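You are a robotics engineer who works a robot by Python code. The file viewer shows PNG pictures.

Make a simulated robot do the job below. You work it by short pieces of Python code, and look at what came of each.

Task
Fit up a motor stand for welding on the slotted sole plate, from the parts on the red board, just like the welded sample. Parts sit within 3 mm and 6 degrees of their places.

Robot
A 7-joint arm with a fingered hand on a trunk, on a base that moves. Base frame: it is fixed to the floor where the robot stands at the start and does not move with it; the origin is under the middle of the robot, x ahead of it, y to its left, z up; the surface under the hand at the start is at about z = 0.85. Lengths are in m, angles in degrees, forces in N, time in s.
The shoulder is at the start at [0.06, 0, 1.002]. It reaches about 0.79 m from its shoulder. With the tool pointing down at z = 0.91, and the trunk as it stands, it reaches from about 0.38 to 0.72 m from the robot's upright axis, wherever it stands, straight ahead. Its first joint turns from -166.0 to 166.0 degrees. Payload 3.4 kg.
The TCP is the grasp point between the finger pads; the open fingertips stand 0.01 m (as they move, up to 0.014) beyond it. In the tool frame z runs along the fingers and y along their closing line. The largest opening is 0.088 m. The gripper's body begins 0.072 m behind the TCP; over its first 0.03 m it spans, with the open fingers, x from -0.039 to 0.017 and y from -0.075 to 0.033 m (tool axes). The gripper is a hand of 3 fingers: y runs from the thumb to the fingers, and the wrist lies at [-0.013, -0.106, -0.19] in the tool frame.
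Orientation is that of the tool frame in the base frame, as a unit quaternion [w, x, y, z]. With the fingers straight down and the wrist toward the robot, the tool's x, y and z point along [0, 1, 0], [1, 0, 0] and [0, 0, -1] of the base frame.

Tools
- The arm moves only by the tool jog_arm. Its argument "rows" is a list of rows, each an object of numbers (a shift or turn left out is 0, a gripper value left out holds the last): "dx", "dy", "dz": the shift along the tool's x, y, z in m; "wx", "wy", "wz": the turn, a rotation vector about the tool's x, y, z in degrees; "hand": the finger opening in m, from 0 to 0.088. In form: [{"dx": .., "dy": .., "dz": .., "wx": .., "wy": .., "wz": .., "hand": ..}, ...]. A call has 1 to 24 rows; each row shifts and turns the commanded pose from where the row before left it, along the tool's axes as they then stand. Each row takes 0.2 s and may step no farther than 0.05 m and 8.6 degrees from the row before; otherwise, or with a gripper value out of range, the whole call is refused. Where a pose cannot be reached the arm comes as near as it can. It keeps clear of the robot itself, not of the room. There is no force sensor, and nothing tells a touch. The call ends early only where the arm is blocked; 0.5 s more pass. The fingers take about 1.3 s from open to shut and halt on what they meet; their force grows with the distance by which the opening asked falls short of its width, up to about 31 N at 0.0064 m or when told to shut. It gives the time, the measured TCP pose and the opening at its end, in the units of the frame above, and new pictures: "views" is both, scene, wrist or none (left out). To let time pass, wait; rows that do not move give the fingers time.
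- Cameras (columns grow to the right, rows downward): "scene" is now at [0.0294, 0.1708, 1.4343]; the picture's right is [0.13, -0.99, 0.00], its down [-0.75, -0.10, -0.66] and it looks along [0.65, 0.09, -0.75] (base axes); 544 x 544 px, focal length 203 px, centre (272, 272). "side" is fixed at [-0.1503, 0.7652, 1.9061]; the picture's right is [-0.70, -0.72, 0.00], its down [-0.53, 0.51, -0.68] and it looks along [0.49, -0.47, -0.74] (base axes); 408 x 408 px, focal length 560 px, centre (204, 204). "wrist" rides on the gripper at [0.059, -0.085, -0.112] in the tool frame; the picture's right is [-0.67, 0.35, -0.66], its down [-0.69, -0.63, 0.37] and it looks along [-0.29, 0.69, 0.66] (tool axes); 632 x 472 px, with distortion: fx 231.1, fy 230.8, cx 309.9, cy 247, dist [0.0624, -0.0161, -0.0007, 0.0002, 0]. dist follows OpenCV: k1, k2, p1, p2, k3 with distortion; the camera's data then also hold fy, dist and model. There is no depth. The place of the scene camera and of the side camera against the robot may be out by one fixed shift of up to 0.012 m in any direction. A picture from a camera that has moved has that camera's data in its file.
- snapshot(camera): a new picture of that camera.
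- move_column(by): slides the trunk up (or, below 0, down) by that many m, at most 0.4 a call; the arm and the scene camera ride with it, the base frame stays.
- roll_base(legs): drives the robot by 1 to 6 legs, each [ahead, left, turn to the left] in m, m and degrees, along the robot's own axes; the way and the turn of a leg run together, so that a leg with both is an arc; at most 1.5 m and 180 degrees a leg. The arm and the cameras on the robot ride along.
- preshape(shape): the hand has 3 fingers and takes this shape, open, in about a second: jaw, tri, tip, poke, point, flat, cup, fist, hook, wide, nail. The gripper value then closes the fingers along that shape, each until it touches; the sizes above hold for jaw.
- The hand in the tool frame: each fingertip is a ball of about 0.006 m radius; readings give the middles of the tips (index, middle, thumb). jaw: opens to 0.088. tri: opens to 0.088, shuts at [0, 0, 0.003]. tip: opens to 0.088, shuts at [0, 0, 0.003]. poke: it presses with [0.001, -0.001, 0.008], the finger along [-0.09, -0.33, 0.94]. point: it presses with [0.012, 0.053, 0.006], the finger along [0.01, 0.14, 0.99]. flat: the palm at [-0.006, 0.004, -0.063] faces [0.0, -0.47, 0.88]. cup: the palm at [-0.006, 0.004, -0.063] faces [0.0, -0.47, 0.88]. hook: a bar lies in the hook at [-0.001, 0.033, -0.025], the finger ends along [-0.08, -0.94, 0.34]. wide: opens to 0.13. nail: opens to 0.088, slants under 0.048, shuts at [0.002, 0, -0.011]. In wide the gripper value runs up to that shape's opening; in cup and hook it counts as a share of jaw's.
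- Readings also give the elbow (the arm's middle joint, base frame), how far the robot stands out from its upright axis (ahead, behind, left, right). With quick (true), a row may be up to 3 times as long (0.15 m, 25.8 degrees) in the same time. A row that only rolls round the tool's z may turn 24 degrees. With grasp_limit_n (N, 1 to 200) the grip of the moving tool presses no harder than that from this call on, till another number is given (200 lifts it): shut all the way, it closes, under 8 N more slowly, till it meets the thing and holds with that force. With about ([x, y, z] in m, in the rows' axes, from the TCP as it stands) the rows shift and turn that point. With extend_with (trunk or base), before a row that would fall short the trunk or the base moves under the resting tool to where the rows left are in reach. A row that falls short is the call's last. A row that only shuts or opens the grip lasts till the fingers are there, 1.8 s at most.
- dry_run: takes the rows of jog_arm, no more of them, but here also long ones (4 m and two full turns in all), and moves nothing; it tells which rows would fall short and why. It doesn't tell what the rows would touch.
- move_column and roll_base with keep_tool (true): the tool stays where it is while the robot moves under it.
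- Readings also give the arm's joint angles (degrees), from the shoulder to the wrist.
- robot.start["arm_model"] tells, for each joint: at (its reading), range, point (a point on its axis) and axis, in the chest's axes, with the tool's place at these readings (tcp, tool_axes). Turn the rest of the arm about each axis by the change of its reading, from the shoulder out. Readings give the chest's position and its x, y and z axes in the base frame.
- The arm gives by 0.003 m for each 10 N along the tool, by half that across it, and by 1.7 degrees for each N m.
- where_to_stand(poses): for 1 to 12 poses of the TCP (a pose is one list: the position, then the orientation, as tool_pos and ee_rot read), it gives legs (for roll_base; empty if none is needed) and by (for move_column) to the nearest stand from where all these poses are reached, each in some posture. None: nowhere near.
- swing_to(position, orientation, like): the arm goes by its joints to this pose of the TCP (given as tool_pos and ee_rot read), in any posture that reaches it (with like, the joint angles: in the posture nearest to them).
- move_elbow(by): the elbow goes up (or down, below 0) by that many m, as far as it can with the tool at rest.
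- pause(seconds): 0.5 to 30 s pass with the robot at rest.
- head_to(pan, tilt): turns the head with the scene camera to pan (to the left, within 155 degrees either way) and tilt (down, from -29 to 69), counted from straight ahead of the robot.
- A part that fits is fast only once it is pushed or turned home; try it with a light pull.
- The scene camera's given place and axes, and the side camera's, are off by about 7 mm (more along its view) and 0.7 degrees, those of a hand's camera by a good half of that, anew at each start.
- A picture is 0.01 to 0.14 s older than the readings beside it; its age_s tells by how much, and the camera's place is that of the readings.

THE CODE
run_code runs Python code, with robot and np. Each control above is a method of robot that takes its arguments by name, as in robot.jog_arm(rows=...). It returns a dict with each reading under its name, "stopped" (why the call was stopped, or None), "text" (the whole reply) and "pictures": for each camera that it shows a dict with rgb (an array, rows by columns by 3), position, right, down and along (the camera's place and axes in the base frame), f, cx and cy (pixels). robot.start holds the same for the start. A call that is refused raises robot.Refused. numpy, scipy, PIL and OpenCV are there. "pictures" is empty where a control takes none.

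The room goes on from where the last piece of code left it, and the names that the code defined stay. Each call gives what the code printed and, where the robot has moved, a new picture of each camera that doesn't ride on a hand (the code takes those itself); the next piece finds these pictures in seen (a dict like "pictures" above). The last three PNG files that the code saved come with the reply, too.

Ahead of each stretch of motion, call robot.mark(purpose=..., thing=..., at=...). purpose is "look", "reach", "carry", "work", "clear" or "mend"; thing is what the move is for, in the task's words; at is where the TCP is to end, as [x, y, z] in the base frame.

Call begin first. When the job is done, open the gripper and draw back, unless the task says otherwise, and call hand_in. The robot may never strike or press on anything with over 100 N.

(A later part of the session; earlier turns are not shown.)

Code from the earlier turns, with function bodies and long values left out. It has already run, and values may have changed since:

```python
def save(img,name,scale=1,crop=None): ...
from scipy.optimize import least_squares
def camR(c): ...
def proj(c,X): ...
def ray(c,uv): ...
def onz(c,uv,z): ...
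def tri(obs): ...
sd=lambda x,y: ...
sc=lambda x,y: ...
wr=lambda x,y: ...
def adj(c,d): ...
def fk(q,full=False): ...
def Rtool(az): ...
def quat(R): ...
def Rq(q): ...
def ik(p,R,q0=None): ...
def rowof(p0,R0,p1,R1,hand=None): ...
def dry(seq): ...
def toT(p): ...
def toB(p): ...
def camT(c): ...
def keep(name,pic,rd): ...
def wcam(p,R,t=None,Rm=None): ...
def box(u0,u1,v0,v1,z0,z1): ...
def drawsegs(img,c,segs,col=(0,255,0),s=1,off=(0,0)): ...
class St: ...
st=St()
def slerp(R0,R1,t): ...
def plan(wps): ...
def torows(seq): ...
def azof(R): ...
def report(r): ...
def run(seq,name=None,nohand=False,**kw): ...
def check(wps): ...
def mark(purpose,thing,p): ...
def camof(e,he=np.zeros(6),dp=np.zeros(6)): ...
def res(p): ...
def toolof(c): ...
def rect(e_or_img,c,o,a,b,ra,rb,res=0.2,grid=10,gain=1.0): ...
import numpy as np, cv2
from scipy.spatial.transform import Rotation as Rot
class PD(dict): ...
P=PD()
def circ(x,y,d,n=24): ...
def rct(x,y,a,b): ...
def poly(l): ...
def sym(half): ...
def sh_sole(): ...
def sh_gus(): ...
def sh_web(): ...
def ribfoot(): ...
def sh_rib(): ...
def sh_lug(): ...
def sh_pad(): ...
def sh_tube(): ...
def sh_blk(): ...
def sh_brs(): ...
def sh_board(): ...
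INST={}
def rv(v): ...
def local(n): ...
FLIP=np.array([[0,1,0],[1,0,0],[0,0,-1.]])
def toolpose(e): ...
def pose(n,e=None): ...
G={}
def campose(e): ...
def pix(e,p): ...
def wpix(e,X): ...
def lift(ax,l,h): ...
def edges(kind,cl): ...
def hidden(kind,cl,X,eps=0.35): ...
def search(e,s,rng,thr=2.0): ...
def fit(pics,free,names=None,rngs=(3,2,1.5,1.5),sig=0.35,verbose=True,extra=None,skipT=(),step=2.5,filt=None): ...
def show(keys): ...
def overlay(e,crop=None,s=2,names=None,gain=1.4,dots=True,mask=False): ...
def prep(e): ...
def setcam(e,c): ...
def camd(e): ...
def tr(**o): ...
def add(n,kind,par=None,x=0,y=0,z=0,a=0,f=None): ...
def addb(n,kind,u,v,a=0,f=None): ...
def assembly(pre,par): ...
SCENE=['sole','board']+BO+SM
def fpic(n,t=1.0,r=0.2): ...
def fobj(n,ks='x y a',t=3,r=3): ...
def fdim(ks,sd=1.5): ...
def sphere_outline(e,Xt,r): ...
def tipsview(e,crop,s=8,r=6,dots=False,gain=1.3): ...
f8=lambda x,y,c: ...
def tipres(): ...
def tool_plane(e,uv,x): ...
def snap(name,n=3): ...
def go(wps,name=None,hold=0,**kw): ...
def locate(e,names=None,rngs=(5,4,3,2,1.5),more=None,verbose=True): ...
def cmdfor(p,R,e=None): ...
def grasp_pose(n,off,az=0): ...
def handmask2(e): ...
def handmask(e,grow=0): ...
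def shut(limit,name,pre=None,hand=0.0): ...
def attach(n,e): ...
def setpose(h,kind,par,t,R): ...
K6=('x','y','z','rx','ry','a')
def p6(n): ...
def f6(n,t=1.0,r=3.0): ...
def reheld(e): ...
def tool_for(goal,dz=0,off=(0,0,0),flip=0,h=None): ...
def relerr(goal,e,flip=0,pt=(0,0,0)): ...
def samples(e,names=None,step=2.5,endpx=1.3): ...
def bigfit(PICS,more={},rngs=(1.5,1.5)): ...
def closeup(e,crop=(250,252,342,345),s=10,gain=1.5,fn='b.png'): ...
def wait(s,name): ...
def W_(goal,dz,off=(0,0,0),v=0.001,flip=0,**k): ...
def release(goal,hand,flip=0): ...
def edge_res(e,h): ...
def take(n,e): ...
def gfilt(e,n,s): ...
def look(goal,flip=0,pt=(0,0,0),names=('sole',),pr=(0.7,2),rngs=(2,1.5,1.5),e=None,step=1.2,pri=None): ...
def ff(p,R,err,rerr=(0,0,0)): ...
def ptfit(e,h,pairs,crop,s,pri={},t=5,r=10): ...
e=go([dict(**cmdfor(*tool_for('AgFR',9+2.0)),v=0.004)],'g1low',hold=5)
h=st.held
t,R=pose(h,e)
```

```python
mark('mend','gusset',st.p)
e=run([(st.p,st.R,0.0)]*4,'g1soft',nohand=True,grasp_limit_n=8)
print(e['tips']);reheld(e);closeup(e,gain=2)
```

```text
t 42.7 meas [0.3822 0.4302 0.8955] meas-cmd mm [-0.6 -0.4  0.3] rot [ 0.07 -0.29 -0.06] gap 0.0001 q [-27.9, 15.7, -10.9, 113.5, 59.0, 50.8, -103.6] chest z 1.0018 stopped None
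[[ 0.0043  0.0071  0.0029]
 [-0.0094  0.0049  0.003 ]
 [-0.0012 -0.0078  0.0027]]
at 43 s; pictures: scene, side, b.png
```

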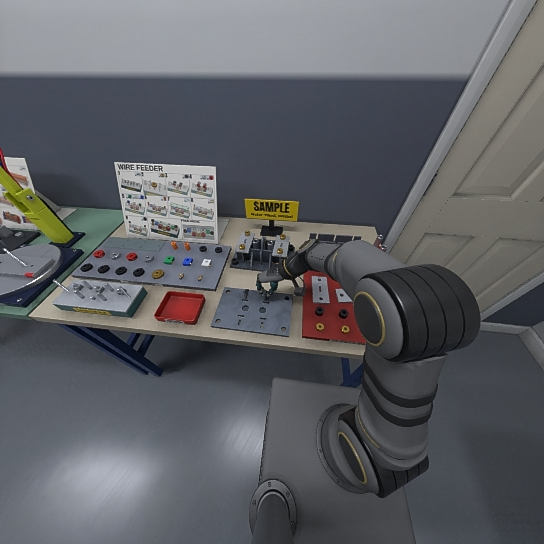

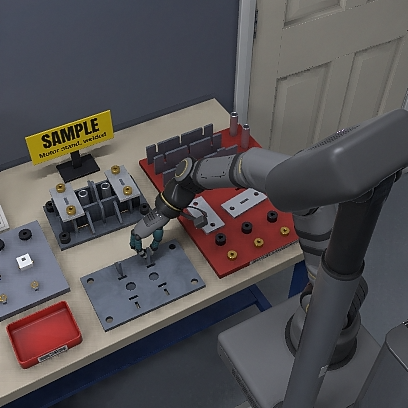

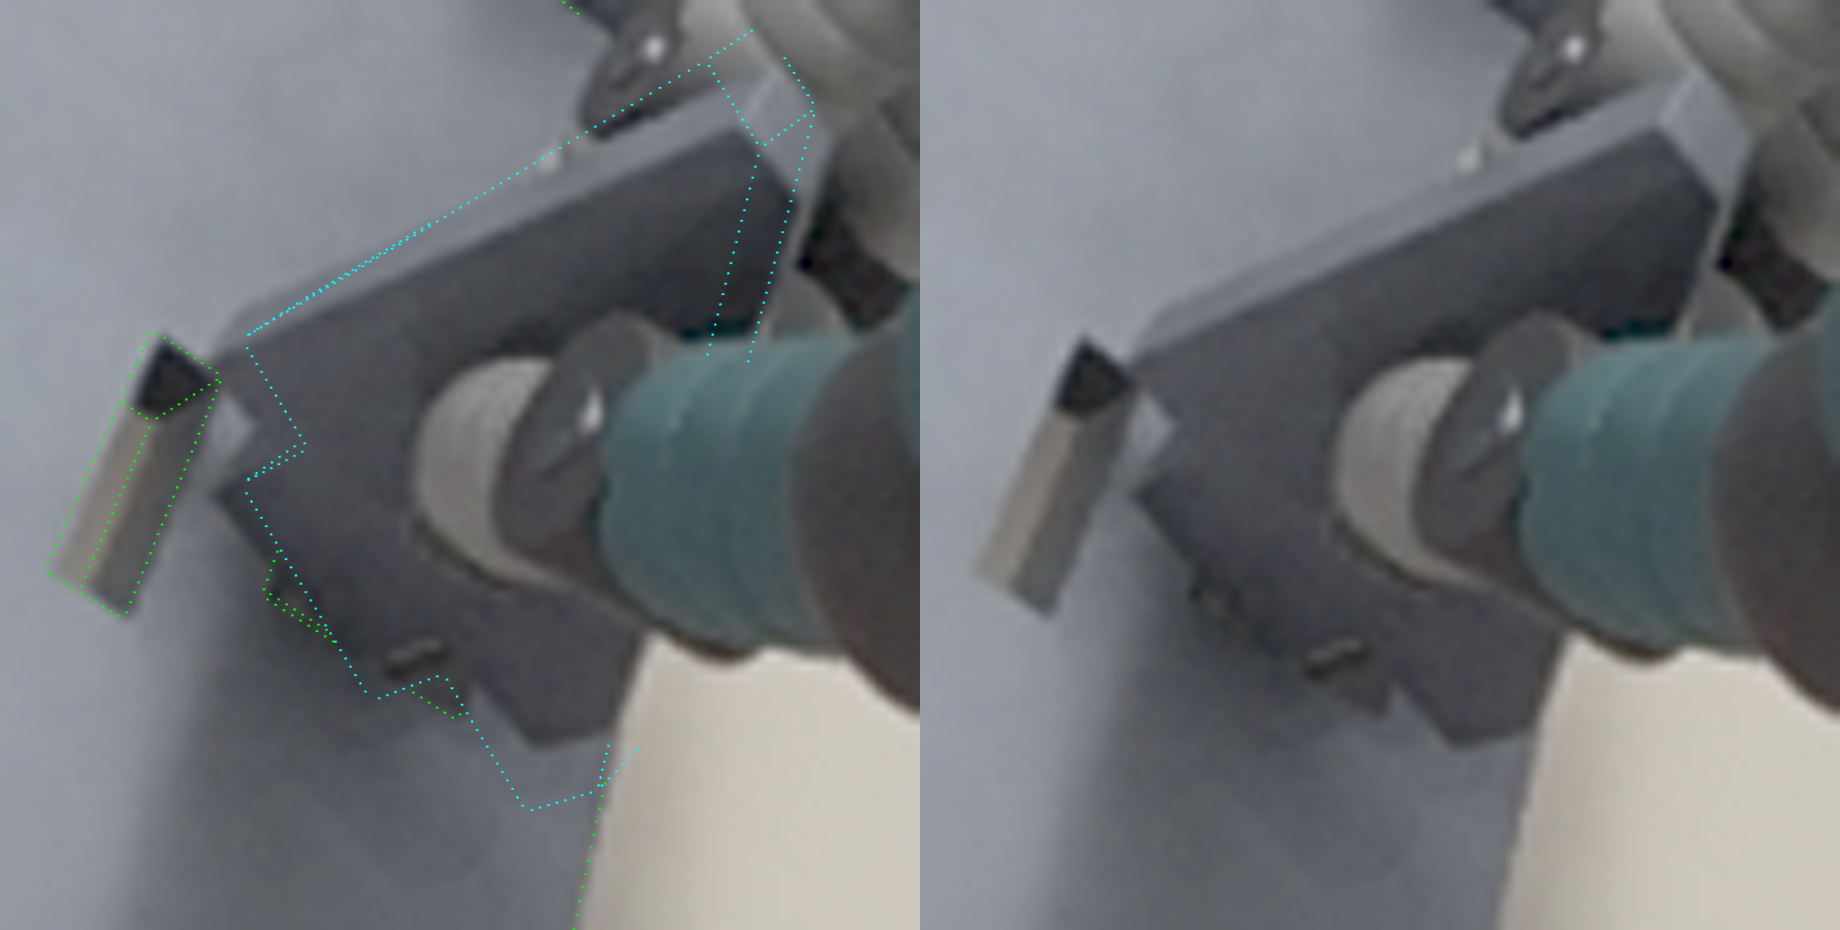

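```python
def coarse(e,h,sd=(2,3,0.3,4,4,10),piv=(0,0,0),n=3000,it=7,seed=0):
    """wide random search for the pose of the held part, turning about the pinch point"""
    rs=np.random.RandomState(seed);m=handmask2(e)[0]
    sc0=e['scene'];e['scene']=[h];s=samples(e,[h],1.5)[h];e['scene']=sc0
    t,R=pose(h,e);c,Rc=campose(e);A,B,_=edges(INST[h][0],R.T@(c-t));D=(B-A)[s['I']];D/=np.linalg.norm(D,axis=1)[:,None];L=s['L']
    if len(L)>220: j=rs.choice(len(L),220,replace=False);L,D=L[j],D[j]
    p,Rt=toolpose(e);Rp=Rt@FLIP.T;M=Rc@Rp;o=Rc@(p-c);tl,Rl=local(h);Lh=tl+L@Rl.T-piv;Dh=D@Rl.T
    mu=np.zeros(6);Cv=np.diag(np.array(sd,float)**2);sd=np.array(sd,float)
    for k in range(it):
        sg=max(0.7,2.0*0.75**k);im=cv2.GaussianBlur(np.sqrt(np.clip(e['img'],0,255)).astype(np.float32)*16,(0,0),sg)
        gx=cv2.Sobel(im,-1,1,0)/8*sg;gy=cv2.Sobel(im,-1,0,1)/8*sg
        X=rs.multivariate_normal(mu,Cv,n);X[0]=mu;RR=Rot.from_rotvec(np.radians(X[:,3:])).as_matrix()
        Q=np.einsum('nij,kj->nki',RR,Lh)+piv+X[:,None,:3];T=np.einsum('nij,kj->nki',RR,Dh)
        uv=pix(e,Q.reshape(-1,3)@M.T+o);u2=pix(e,(Q+0.1*T).reshape(-1,3)@M.T+o)-uv;u2/=np.linalg.norm(u2,axis=1)[:,None]+1e-9
        uv=uv.reshape(n,-1,2).astype(np.float32);u2=u2.reshape(n,-1,2)
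        a=cv2.remap(gx,uv[...,0],uv[...,1],cv2.INTER_LINEAR);b=cv2.remap(gy,uv[...,0],uv[...,1],cv2.INTER_LINEAR);mm=cv2.remap(m,uv[...,0],uv[...,1],cv2.INTER_NEAREST)
        gn=np.sqrt(((-a*u2[...,1:]+b*u2[...,:1])**2).mean(2));gt=np.sqrt(((a*u2[...,:1]+b*u2[...,1:])**2).mean(2))
        v=np.where(mm>0,0.15,np.tanh((gn-1.5*gt)/5)).mean(1)-0.003*((X/sd)**2).sum(1)
        j=np.argsort(-v)[:40];mu=X[j].mean(0);Cv=np.cov(X[j].T)*1.5+np.diag((sd*0.02)**2)
    x=X[j[0]];Rx=rv(x[3:]);setpose(h,INST[h][0],'hand',Rx@(tl-piv)+piv+x[:3],Rx@Rl);print('coarse',p6(h),'score %.2f'%v[j[0]])
def look(goal,flip=0,pt=(0,0,0),names=('sole',),pr=(0.7,2),rngs=(2,1.5,1.5),e=None,step=1.2,pri=None,wide=None):
    e=e or st.e;h=reheld(e);locate(e,list(names),verbose=False)
    print(e['name'],'tool',np.round(toolpose(e)[0],2),'act-cmd',np.round(e['err'][0],2),np.round(e['err'][1],2),'med %.2f'%np.median(np.abs(G['res'][1])))
    if wide is not None: coarse(e,h,wide)
    f=f6(h,*pr)
    for k,v in (pri if pri is not None else st.pri).items(): f[h+'.'+k]=v
    fit([e],f,names=[h],rngs=rngs,step=step,filt=gfilt)
    d,w=relerr(goal,e,flip,pt);print('in hand',p6(h),'sd',np.round([G['sd'][h+'.'+k] for k in K6],2),'| off',np.round(d,2),'rot',np.round(w,2));return d,w
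h=st.held;P[h+'.a']=-8
look('AgFR',pt=(0,0,-9),wide=(2,3,0.3,4,4,10));closeup(e,gain=2,fn='a.png')
e=wait(1.0,'g1w');look('AgFR',pt=(0,0,-9),wide=(2,3,0.3,4,4,10));print(e['tips']);closeup(e,gain=2)
```

```text
g1soft tool [382.42 429.91 896.22] act-cmd [-0.38 -0.7   0.98] [-0.05 -0.31 -0.07] med 0.12
coarse [ -2.34  -4.32 -25.57   2.18   2.17  -8.21] score 0.62
fit n 173 median |r| 0.069 inl 0.94 last step 0.006
in hand [ -3.3   -3.7  -24.56   2.35   2.05  -7.5 ] sd [0.08 0.07 0.1  0.09 0.13 0.23] | off [-8.8   0.1  11.26] rot [  2.96   5.13 -13.68]
t 43.7 meas [0.3822 0.4302 0.8954] meas-cmd mm [-0.6 -0.4  0.2] rot [ 0.07 -0.29 -0.06] gap 0.0006 q [-27.9, 15.7, -10.9, 113.5, 59.0, 50.8, -103.6] chest z 1.0018 stopped None
g1w tool [382.44 429.89 896.19] act-cmd [-0.36 -0.72  0.95] [-0.06 -0.31 -0.07] med 0.12
coarse [ -2.72  -4.91 -24.65   0.11   1.52  -7.66] score 0.62
fit n 168 median |r| 0.069 inl 0.92 last step 0.004
in hand [ -3.14  -4.7  -24.55   0.51   1.99  -7.8 ] sd [0.08 0.07 0.1  0.09 0.13 0.22] | off [-7.48  0.1  11.19] rot [  3.03   3.3  -14.06]
[[ 0.0043  0.0071  0.0029]
 [-0.0107  0.0054  0.0031]
 [-0.0012 -0.0078  0.0027]]
at 44 s; pictures: scene, side, a.png, b.png
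```

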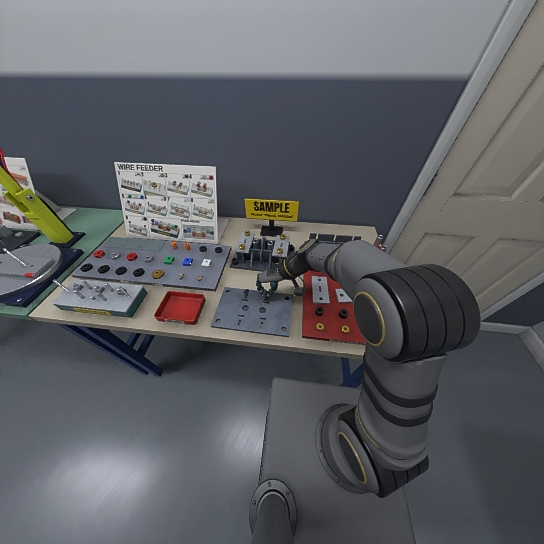

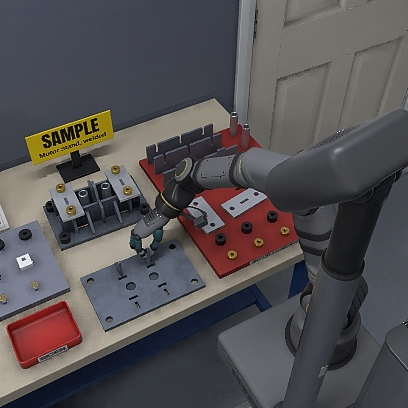

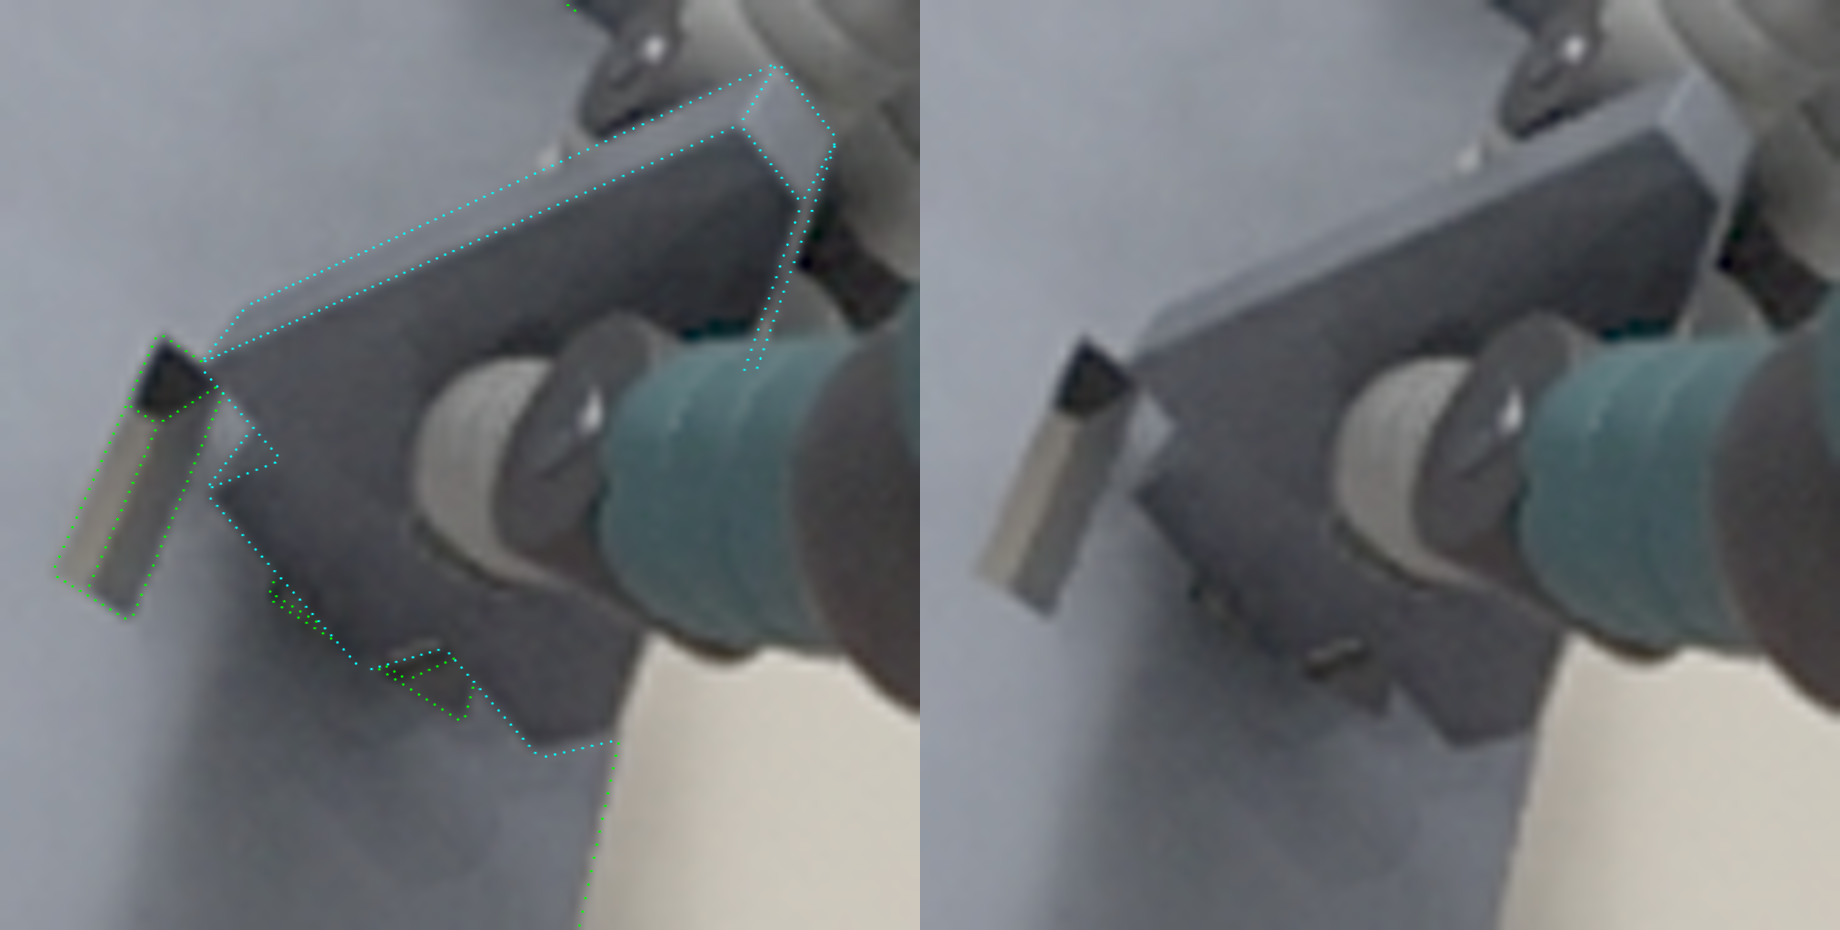

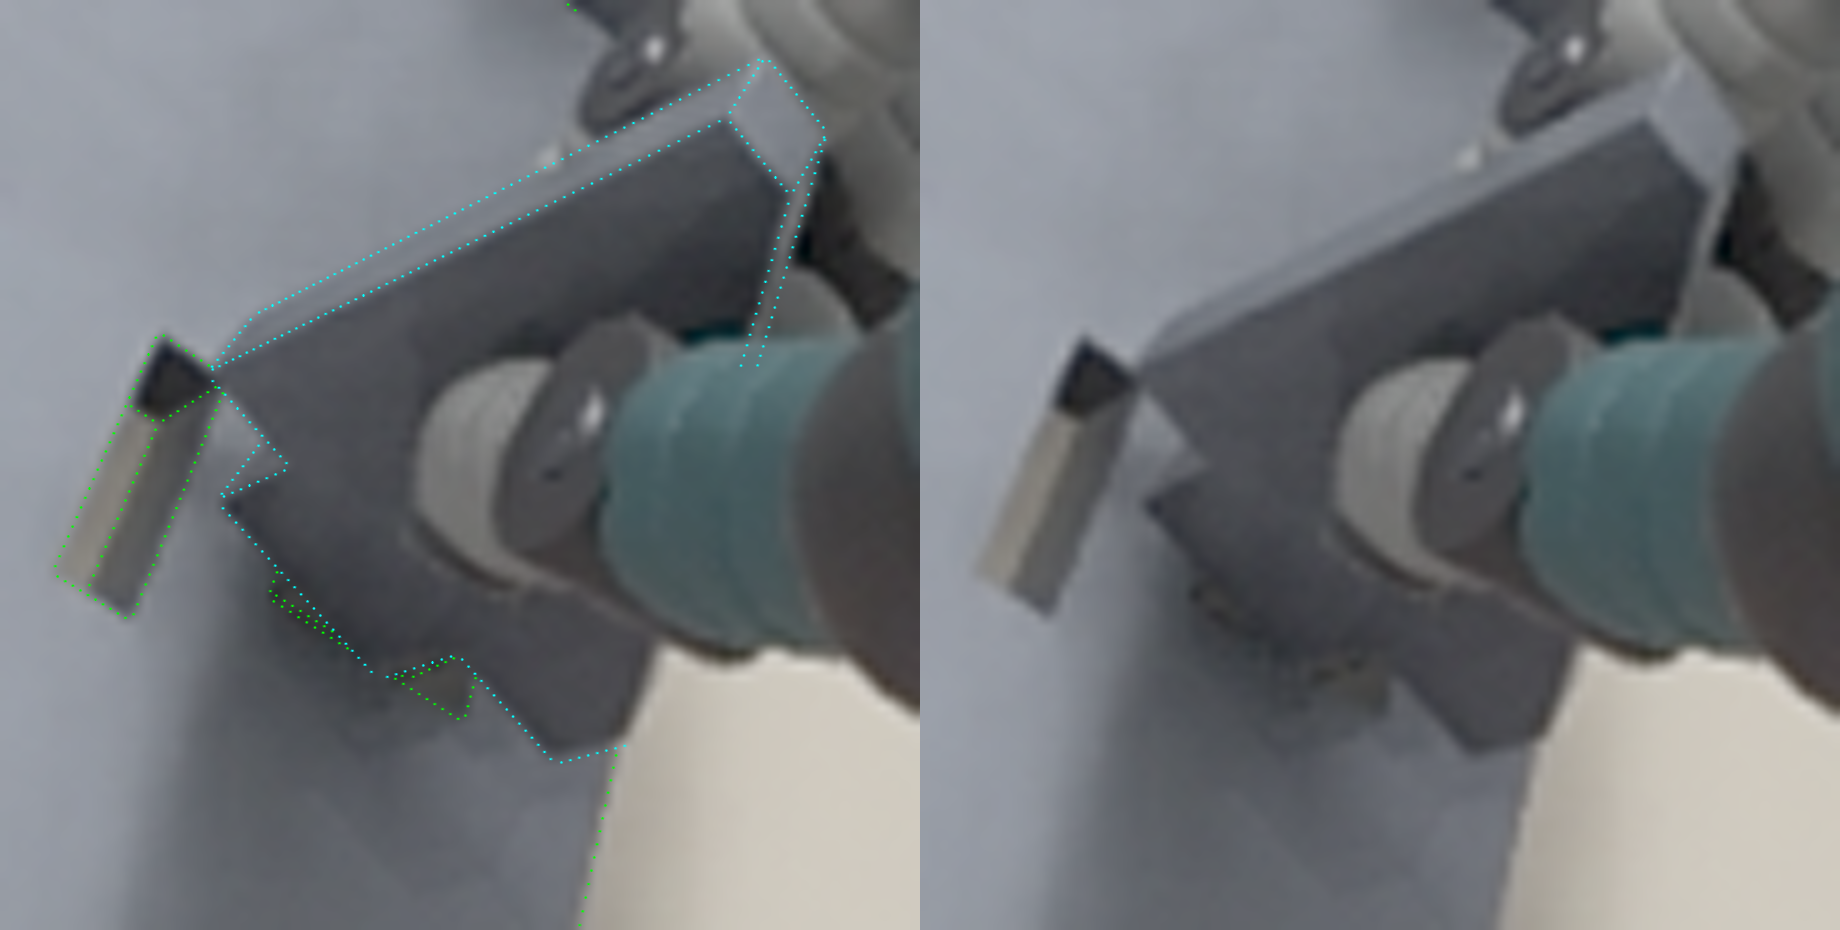

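```python
def midplane(h,e,x0=-0.9,sd=0.15):
    q=np.array([x0,e['tips'][2][0]*1000,-2.5])
    def f():
        t,R=local(h);return [(q-t)@R[:,0]/sd]
    return f
st.mid=-0.85
def look(goal,flip=0,pt=(0,0,0),names=('sole',),pr=(1.0,2),rngs=(2,1.5,1.5),e=None,step=1.2,pri=None,wide=None,mid=True):
    e=e or st.e;h=reheld(e);locate(e,list(names),verbose=False)
    print(e['name'],'tool',np.round(toolpose(e)[0],2),'act-cmd',np.round(e['err'][0],2),np.round(e['err'][1],2),'med %.2f'%np.median(np.abs(G['res'][1])))
    if wide is not None: coarse(e,h,wide)
    f=f6(h,*pr)
    for k,v in (pri if pri is not None else st.pri).items(): f[h+'.'+k]=v
    plate=INST[h][0] in('gus','web','rib','lug')
    fit([e],f,names=[h],rngs=rngs,step=step,filt=gfilt,extra=midplane(h,e,st.mid) if (mid and plate and st.mid is not None) else None)
    d,w=relerr(goal,e,flip,pt);print('in hand',p6(h),'sd',np.round([G['sd'][h+'.'+k] for k in K6],2),('pinch plane %.2f'%(-midplane(h,e,0,1)()[0]) if plate else ''),'| off',np.round(d,2),'rot',np.round(w,2));return d,w
st.pri={}
look('AgFR',pt=(0,0,-9),mid=False);look('AgFR',pt=(0,0,-9))
mark('carry','gusset',tool_for('AgFR')[0]/1000)
e=go([dict(p=st.p+[0,0,0.002],v=0.003),W_('AgFR',9+2.0,v=0.004)],'g1low',hold=5)
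look('AgFR',pt=(0,0,-9),wide=(1,2,1,3,3,6));print(e['tips']);closeup(e,gain=2)
```

```text
g1w tool [382.43 429.89 896.19] act-cmd [-0.36 -0.72  0.95] [-0.06 -0.31 -0.07] med 0.12
fit n 162 median |r| 0.072 inl 0.97 last step 0.017
in hand [ -2.44  -5.07 -25.67   0.82   2.55  -7.7 ] sd [0.22 0.14 0.36 0.12 0.22 0.21] pinch plane -0.84 | off [-7.14  0.78 10.12] rot [  2.47   3.59 -13.94]
g1w tool [382.43 429.89 896.19] act-cmd [-0.36 -0.72  0.95] [-0.06 -0.31 -0.07] med 0.12
fit n 163 median |r| 0.071 inl 0.96 last step 0.029
in hand [ -2.42  -5.08 -25.71   0.83   2.55  -7.71] sd [0.1  0.08 0.16 0.1  0.14 0.21] pinch plane -0.81 | off [-7.13  0.8  10.08] rot [  2.46   3.61 -13.95]
t 45.5 meas [0.3883 0.4292 0.8955] meas-cmd mm [ 0.7 -0.9 -0.4] rot [ 0.01  0.15 -0.09] gap 0.0005 q [-27.3, 19.9, -10.0, 106.0, 52.2, 58.1, -109.6] chest z 1.0018 stopped None
g1low_2 tool [388.33 429.9  896.97] act-cmd [ 0.7  -0.25  1.11] [ 0.02  0.01 -0.18] med 0.09
coarse [ -2.13  -5.49 -25.11   0.51   1.46  -7.32] score 0.59
fit n 165 median |r| 0.083 inl 0.92 last step 0.016
in hand [ -2.26  -5.14 -25.7    1.17   2.5   -6.09] sd [0.1  0.08 0.16 0.1  0.15 0.22] pinch plane -0.77 | off [ 0.84  0.69 11.14] rot [0.09 0.67 1.53]
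[[ 0.0043  0.0071  0.0029]
 [-0.0107  0.0054  0.0031]
 [-0.0012 -0.0078  0.0027]]
at 46 s; pictures: scene, side, b.png
```

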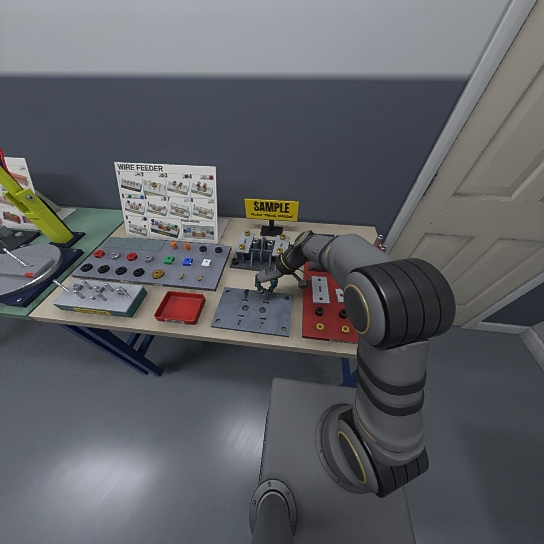

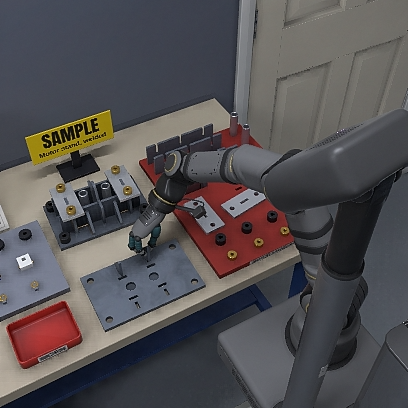

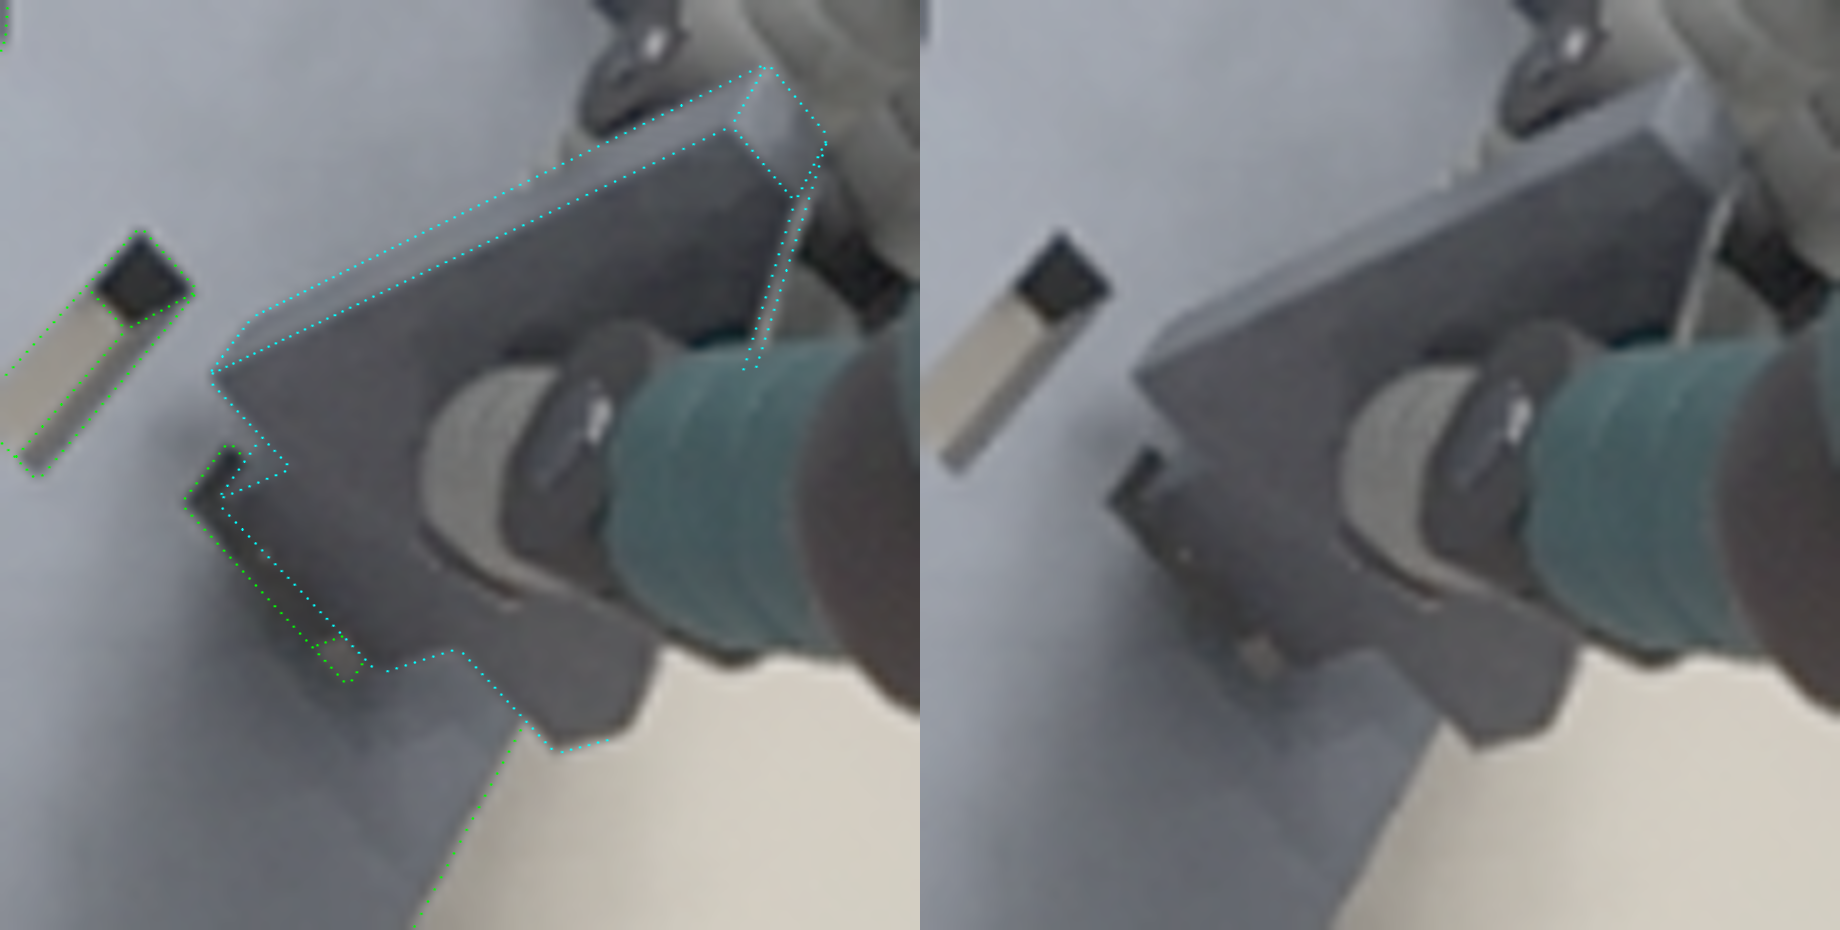

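```python
e=go([W_('AgFR',9+0.8,v=0.002)],'g1al',hold=4)
d,w=look('AgFR',pt=(0,0,-9),wide=(1,2,1,3,3,6))
if np.abs(d[:2]).max()<0.8 and np.abs(w).max()<1.5:
    mark('work','gusset',tool_for('AgFR')[0]/1000)
    e=go([W_('AgFR',9.1,v=0.0006),W_('AgFR',6,v=0.001)],'g1in',hold=2)
    look('AgFR',pt=(0,0,-9),wide=(1,2,1,3,3,6))
closeup(e,gain=2)
```

```text
t 46.6 meas [0.3865 0.4288 0.8954] meas-cmd mm [ 0.1 -0.8  0.9] rot [ 0.13  0.16 -0.19] gap 0.0005 q [-27.5, 18.8, -10.0, 108.0, 53.0, 56.0, -109.6] chest z 1.0018 stopped None
g1al tool [386.45 429.37 895.26] act-cmd [ 0.05 -0.31  0.81] [ 0.14  0.09 -0.25] med 0.08
coarse [ -1.56  -5.54 -26.78   0.92   2.93  -5.77] score 0.62
fit n 170 median |r| 0.080 inl 0.92 last step 0.011
in hand [ -2.23  -5.16 -25.76   1.2    2.52  -6.09] sd [0.1  0.08 0.16 0.1  0.15 0.22] pinch plane -0.73 | off [-0.68  0.03  9.43] rot [ 0.11  0.11 -0.07]
t 48.1 meas [0.3878 0.4301 0.8918] meas-cmd mm [0.8 0.4 0.8] rot [ 0.23  0.26 -0.26] gap 0.0005 q [-27.4, 19.4, -9.8, 108.0, 53.4, 55.7, -110.1] chest z 1.0018 stopped None
g1in tool [387.18 429.96 891.34] act-cmd [0.17 0.26 0.33] [ 0.23  0.19 -0.31] med 0.08
coarse [ -0.88  -6.13 -27.13   0.43   2.54  -6.52] score 0.58
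fit n 155 median |r| 0.064 inl 0.97 last step 0.012
in hand [ -2.39  -5.15 -25.72   1.22   2.93  -6.03] sd [0.1  0.08 0.16 0.11 0.16 0.22] pinch plane -0.73 | off [0.05 0.39 5.55] rot [-0.34  0.08  0.  ]
at 48 s; pictures: scene, side, b.png
```

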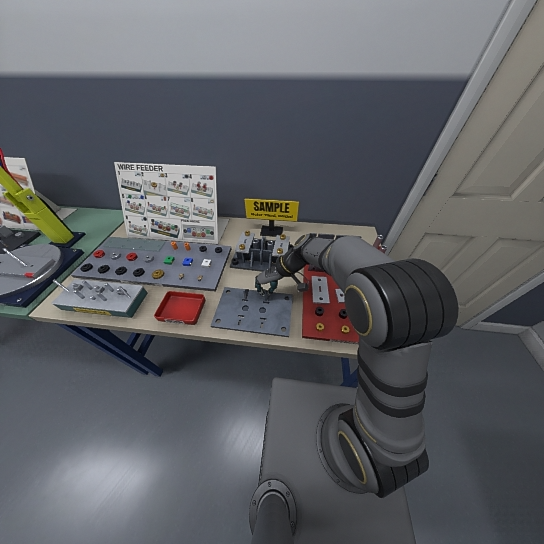

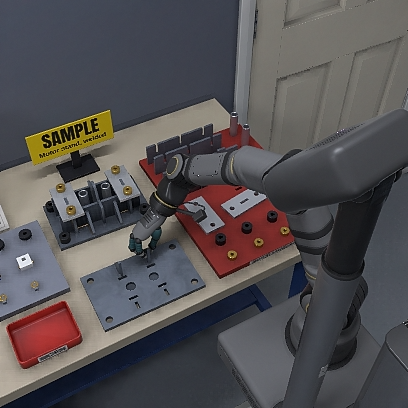

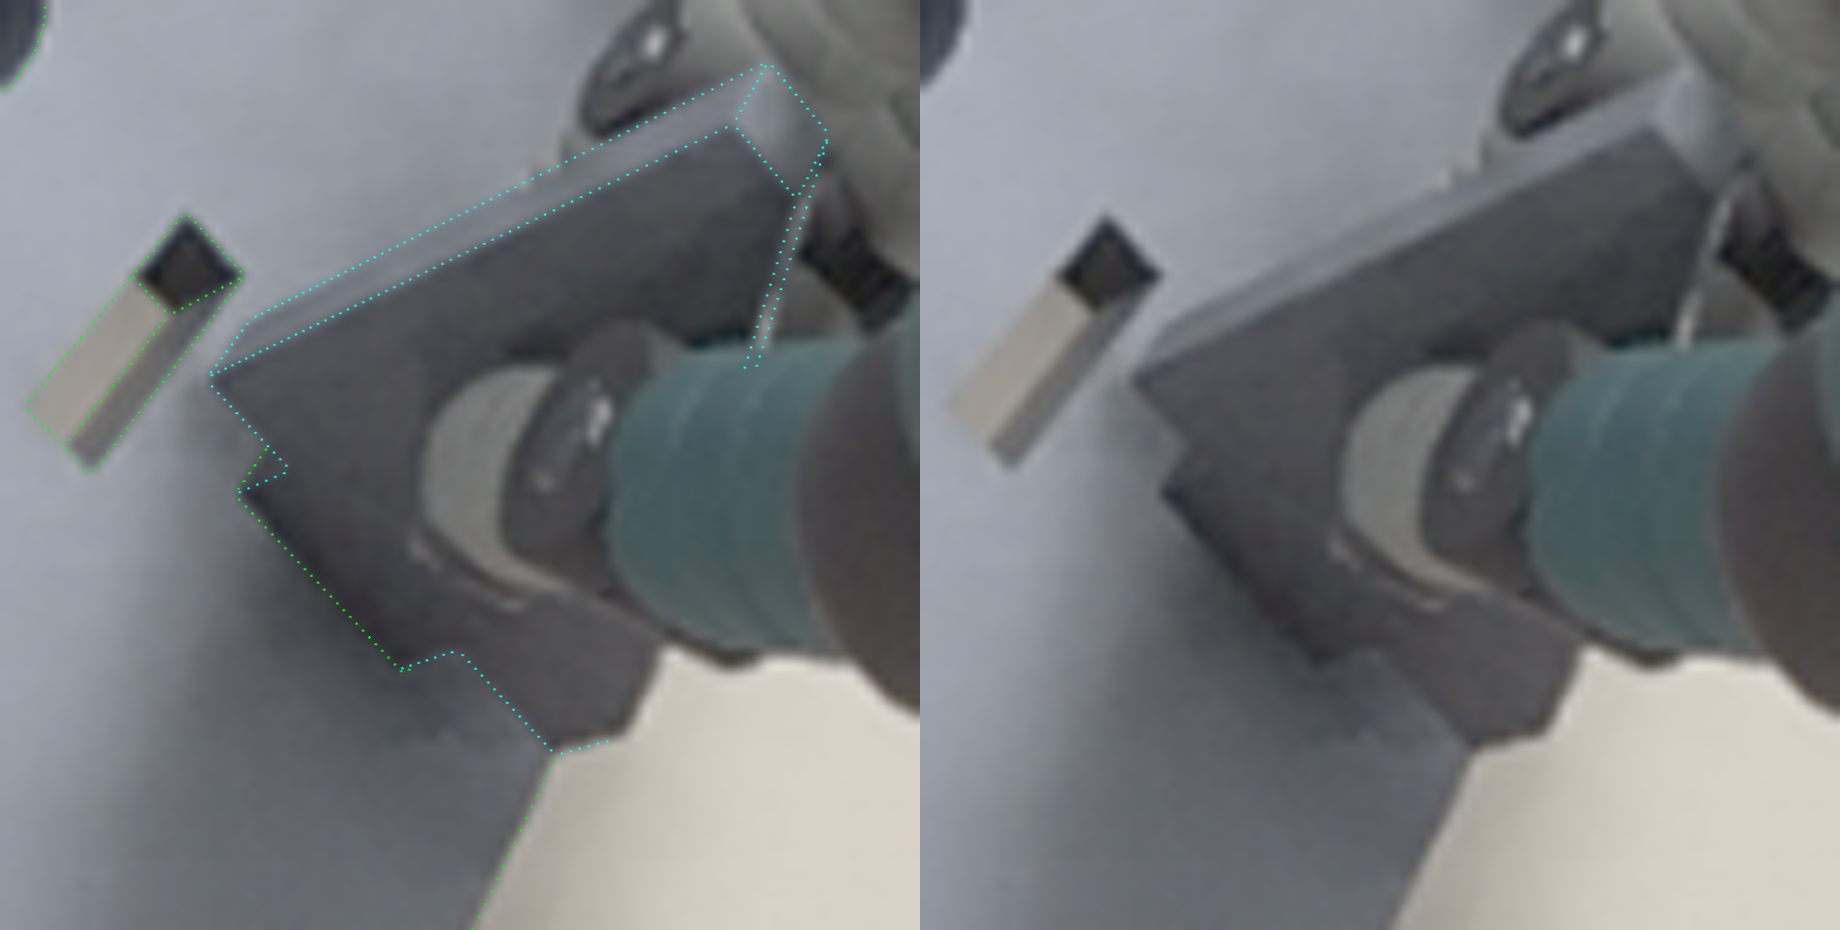

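```python
e=go([W_('AgFR',-0.9,v=0.0025)],'g1home',hold=1)
d,w=look('AgFR',pt=(0,0,-9))
assert d[2]<1.0
mark('clear','gusset',st.p+[0,0,0.06])
release('AgFR',0.02)
gp,gR=grasp_pose('g4',(0.7,6.5,26));gR=Rtool(0.5)
c=ff(gp,gR,(-0.3,-0.6,-0.3))
wp=[dict(p=st.p+[0,0,0.072],v=0.025,r=0.03),dict(p=[c['p'][0],c['p'][1],0.955],R=gR,r=0.025),dict(**c,v=0.018)]
check(wp);mark('reach','gusset',gp/1000)
e=go(wp,'g4pre',hold=3);p,R=locate(e);print('to go',np.round(gp-p,2),e['tips'])
save(overlay(e,s=2),'a.png')
for goal in('AgNL','AgNR'):
    t,Rg=pose(goal);tp=t+Rg@np.array([0,6.5,26+13]);print(goal,tp)
    check([dict(p=[st.p[0],st.p[1],0.95],v=0.025,r=0.02),dict(p=tp/1000+[0,0,0.04],az=-90),dict(p=tp/1000-[0,0,0.014])])
```

```text
t 49.1 meas [0.3877 0.4291 0.8858] meas-cmd mm [ 0.8 -0.1  1.2] rot [-0.13 -0.13 -0.15] gap 0.0009 q [-27.1, 19.7, -9.6, 108.8, 54.1, 54.7, -111.6] chest z 1.0018 stopped None
g1home tool [387.11 428.7  886.24] act-cmd [ 0.21 -0.41  1.67] [-0.08 -0.17 -0.28] med 0.08
fit n 151 median |r| 0.064 inl 0.95 last step 0.006
in hand [ -1.97  -5.23 -25.63   1.14   1.68  -6.35] sd [0.11 0.08 0.17 0.11 0.16 0.24] pinch plane -0.79 | off [ 0.3  -0.23  0.59] rot [ 0.96 -0.32 -0.28]
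t 50.4 meas [0.3869 0.4293 0.8836] meas-cmd mm [-0.   0.1 -1. ] rot [-0.13 -0.13 -0.15] gap 0.0194 q [-27.0, 19.8, -9.5, 108.9, 54.2, 54.5, -111.9] chest z 1.0018 stopped None
18 rows: every row is in reach
t 54.7 meas [0.4788 0.0476 0.891 ] meas-cmd mm [ 0.7 -1.9 -1.3] rot [ 0.14  0.18 -0.04] gap 0.0193 q [-2.9, 17.4, -31.4, 112.4, 56.0, 29.4, -70.0] chest z 1.0019 stopped None
fit n 1142 median |r| 0.161 inl 0.93 last step 0.004
g4pre tool [478.08  49.41 892.11] act-cmd [-0.02 -0.16 -0.22] [ 0.2   0.22 -0.02] act-read [-0.18  0.99  0.7   0.03  0.04  0.02]
to go [-0.28 -0.44 -0.08] [[ 0.0054  0.017   0.0034]
 [-0.0105  0.0163  0.0035]
 [-0.0012 -0.0164  0.0037]]
AgNL [297.1995 500.3806 899.1007]
15 rows: every row is in reach
AgNR [296.042  430.406  899.1007]
15 rows: every row is in reach
at 55 s; pictures: scene, side, a.png
```

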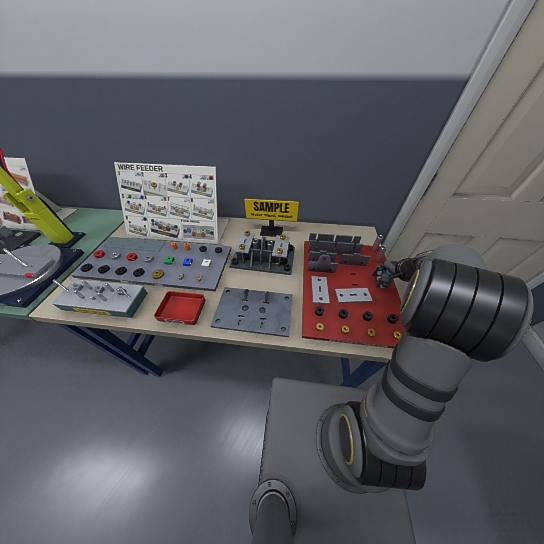

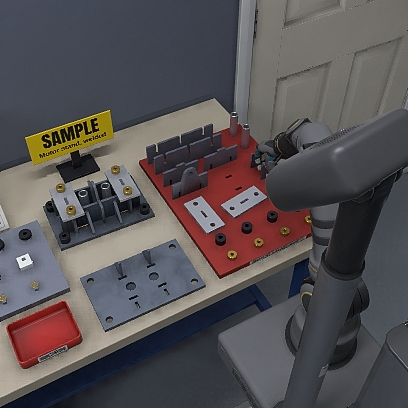

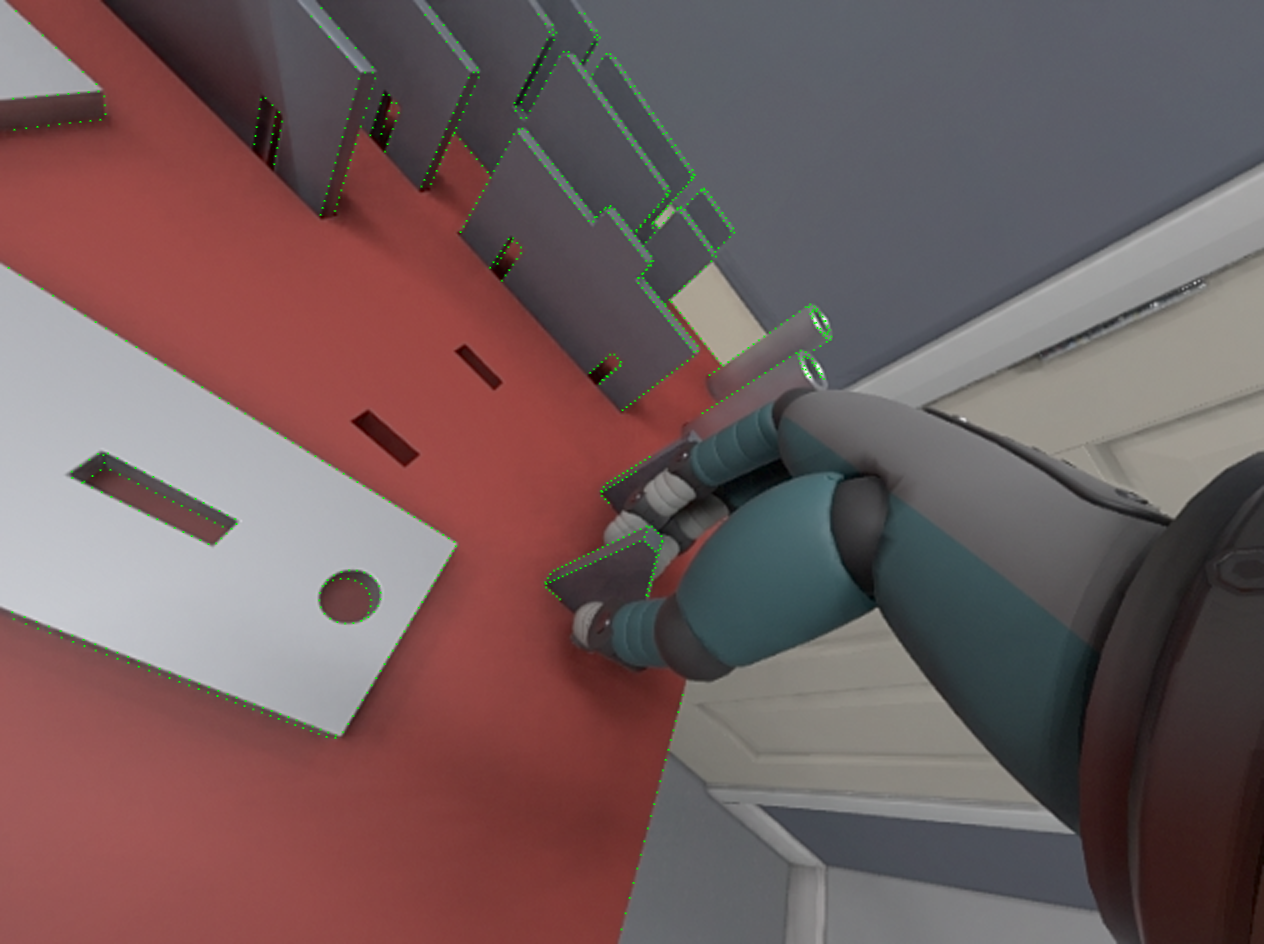

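```python
e=shut(8,'g4grip');p,R=locate(e,[n for n in SCENE if n!='g4']);h=take('g4',e);print(e['tips'])
P[h+'.x']=-1.3;P[h+'.ry']=0.7;P[h+'.a']=-2
c=ff(*tool_for('AgNL',9+5),(0,0,0.8))
wp=[dict(p=st.p+[0,0,0.012],v=0.006),dict(p=[st.p[0],st.p[1],0.945],v=0.025,r=0.02),dict(p=c['p']+[0,0,0.04],R=c['R'],r=0.025),dict(**c,v=0.012)]
check(wp);mark('carry','gusset',tool_for('AgNL')[0]/1000)
e=go(wp,'g4hov',hold=5);look('AgNL',pt=(0,0,-9),wide=(1.5,3,1,4,4,10));print(e['tips']);closeup(e,gain=2);save(overlay(e,s=2),'a.png')
```

```text
t 56.3 meas [0.4788 0.0477 0.891 ] meas-cmd mm [ 0.7 -1.8 -1.3] rot [0.14 0.18 0.12] gap 0.0008 q [-2.9, 17.4, -31.4, 112.4, 56.0, 29.4, -70.0] chest z 1.0019 stopped None
fit n 1059 median |r| 0.172 inl 0.93 last step 0.005
g4grip tool [477.94  49.45 892.02] act-cmd [-0.16 -0.11 -0.32] [0.18 0.21 0.  ] act-read [-0.26  0.94  0.59  0.01  0.04 -0.03]
in hand [ -0.75  -7.07 -25.96  -0.18  -0.21  -0.04]
[[ 0.0042  0.008   0.0032]
 [-0.0096  0.0072  0.0031]
 [ 0.0006 -0.0063  0.0023]]
18 rows: every row is in reach
t 61.1 meas [0.2988 0.4998 0.8989] meas-cmd mm [ 1.1  0.1 -0.4] rot [ 0.05 -0.13  0.17] gap 0.001 q [-52.2, 37.2, 11.1, 78.5, -24.0, 99.0, 155.2] chest z 1.0019 stopped None
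g4hov tool [299.47 500.41 899.89] act-cmd [1.76 0.77 0.59] [-0.01 -0.03  0.06] med 0.10
coarse [ -0.22  -5.71 -26.33   2.44   1.84  -4.23] score 0.57
fit n 167 median |r| 0.156 inl 0.86 last step 0.049
in hand [ -1.67  -4.89 -24.42   2.07   1.27  -4.99] sd [0.11 0.1  0.17 0.13 0.15 0.24] pinch plane -0.63 | off [ 4.28  1.35 15.34] rot [ 0.69 -2.24 -2.92]
[[ 0.0042  0.008   0.0032]
 [-0.0094  0.0068  0.004 ]
 [ 0.0006 -0.0063  0.0023]]
at 61 s; pictures: scene, side, b.png, a.png
```

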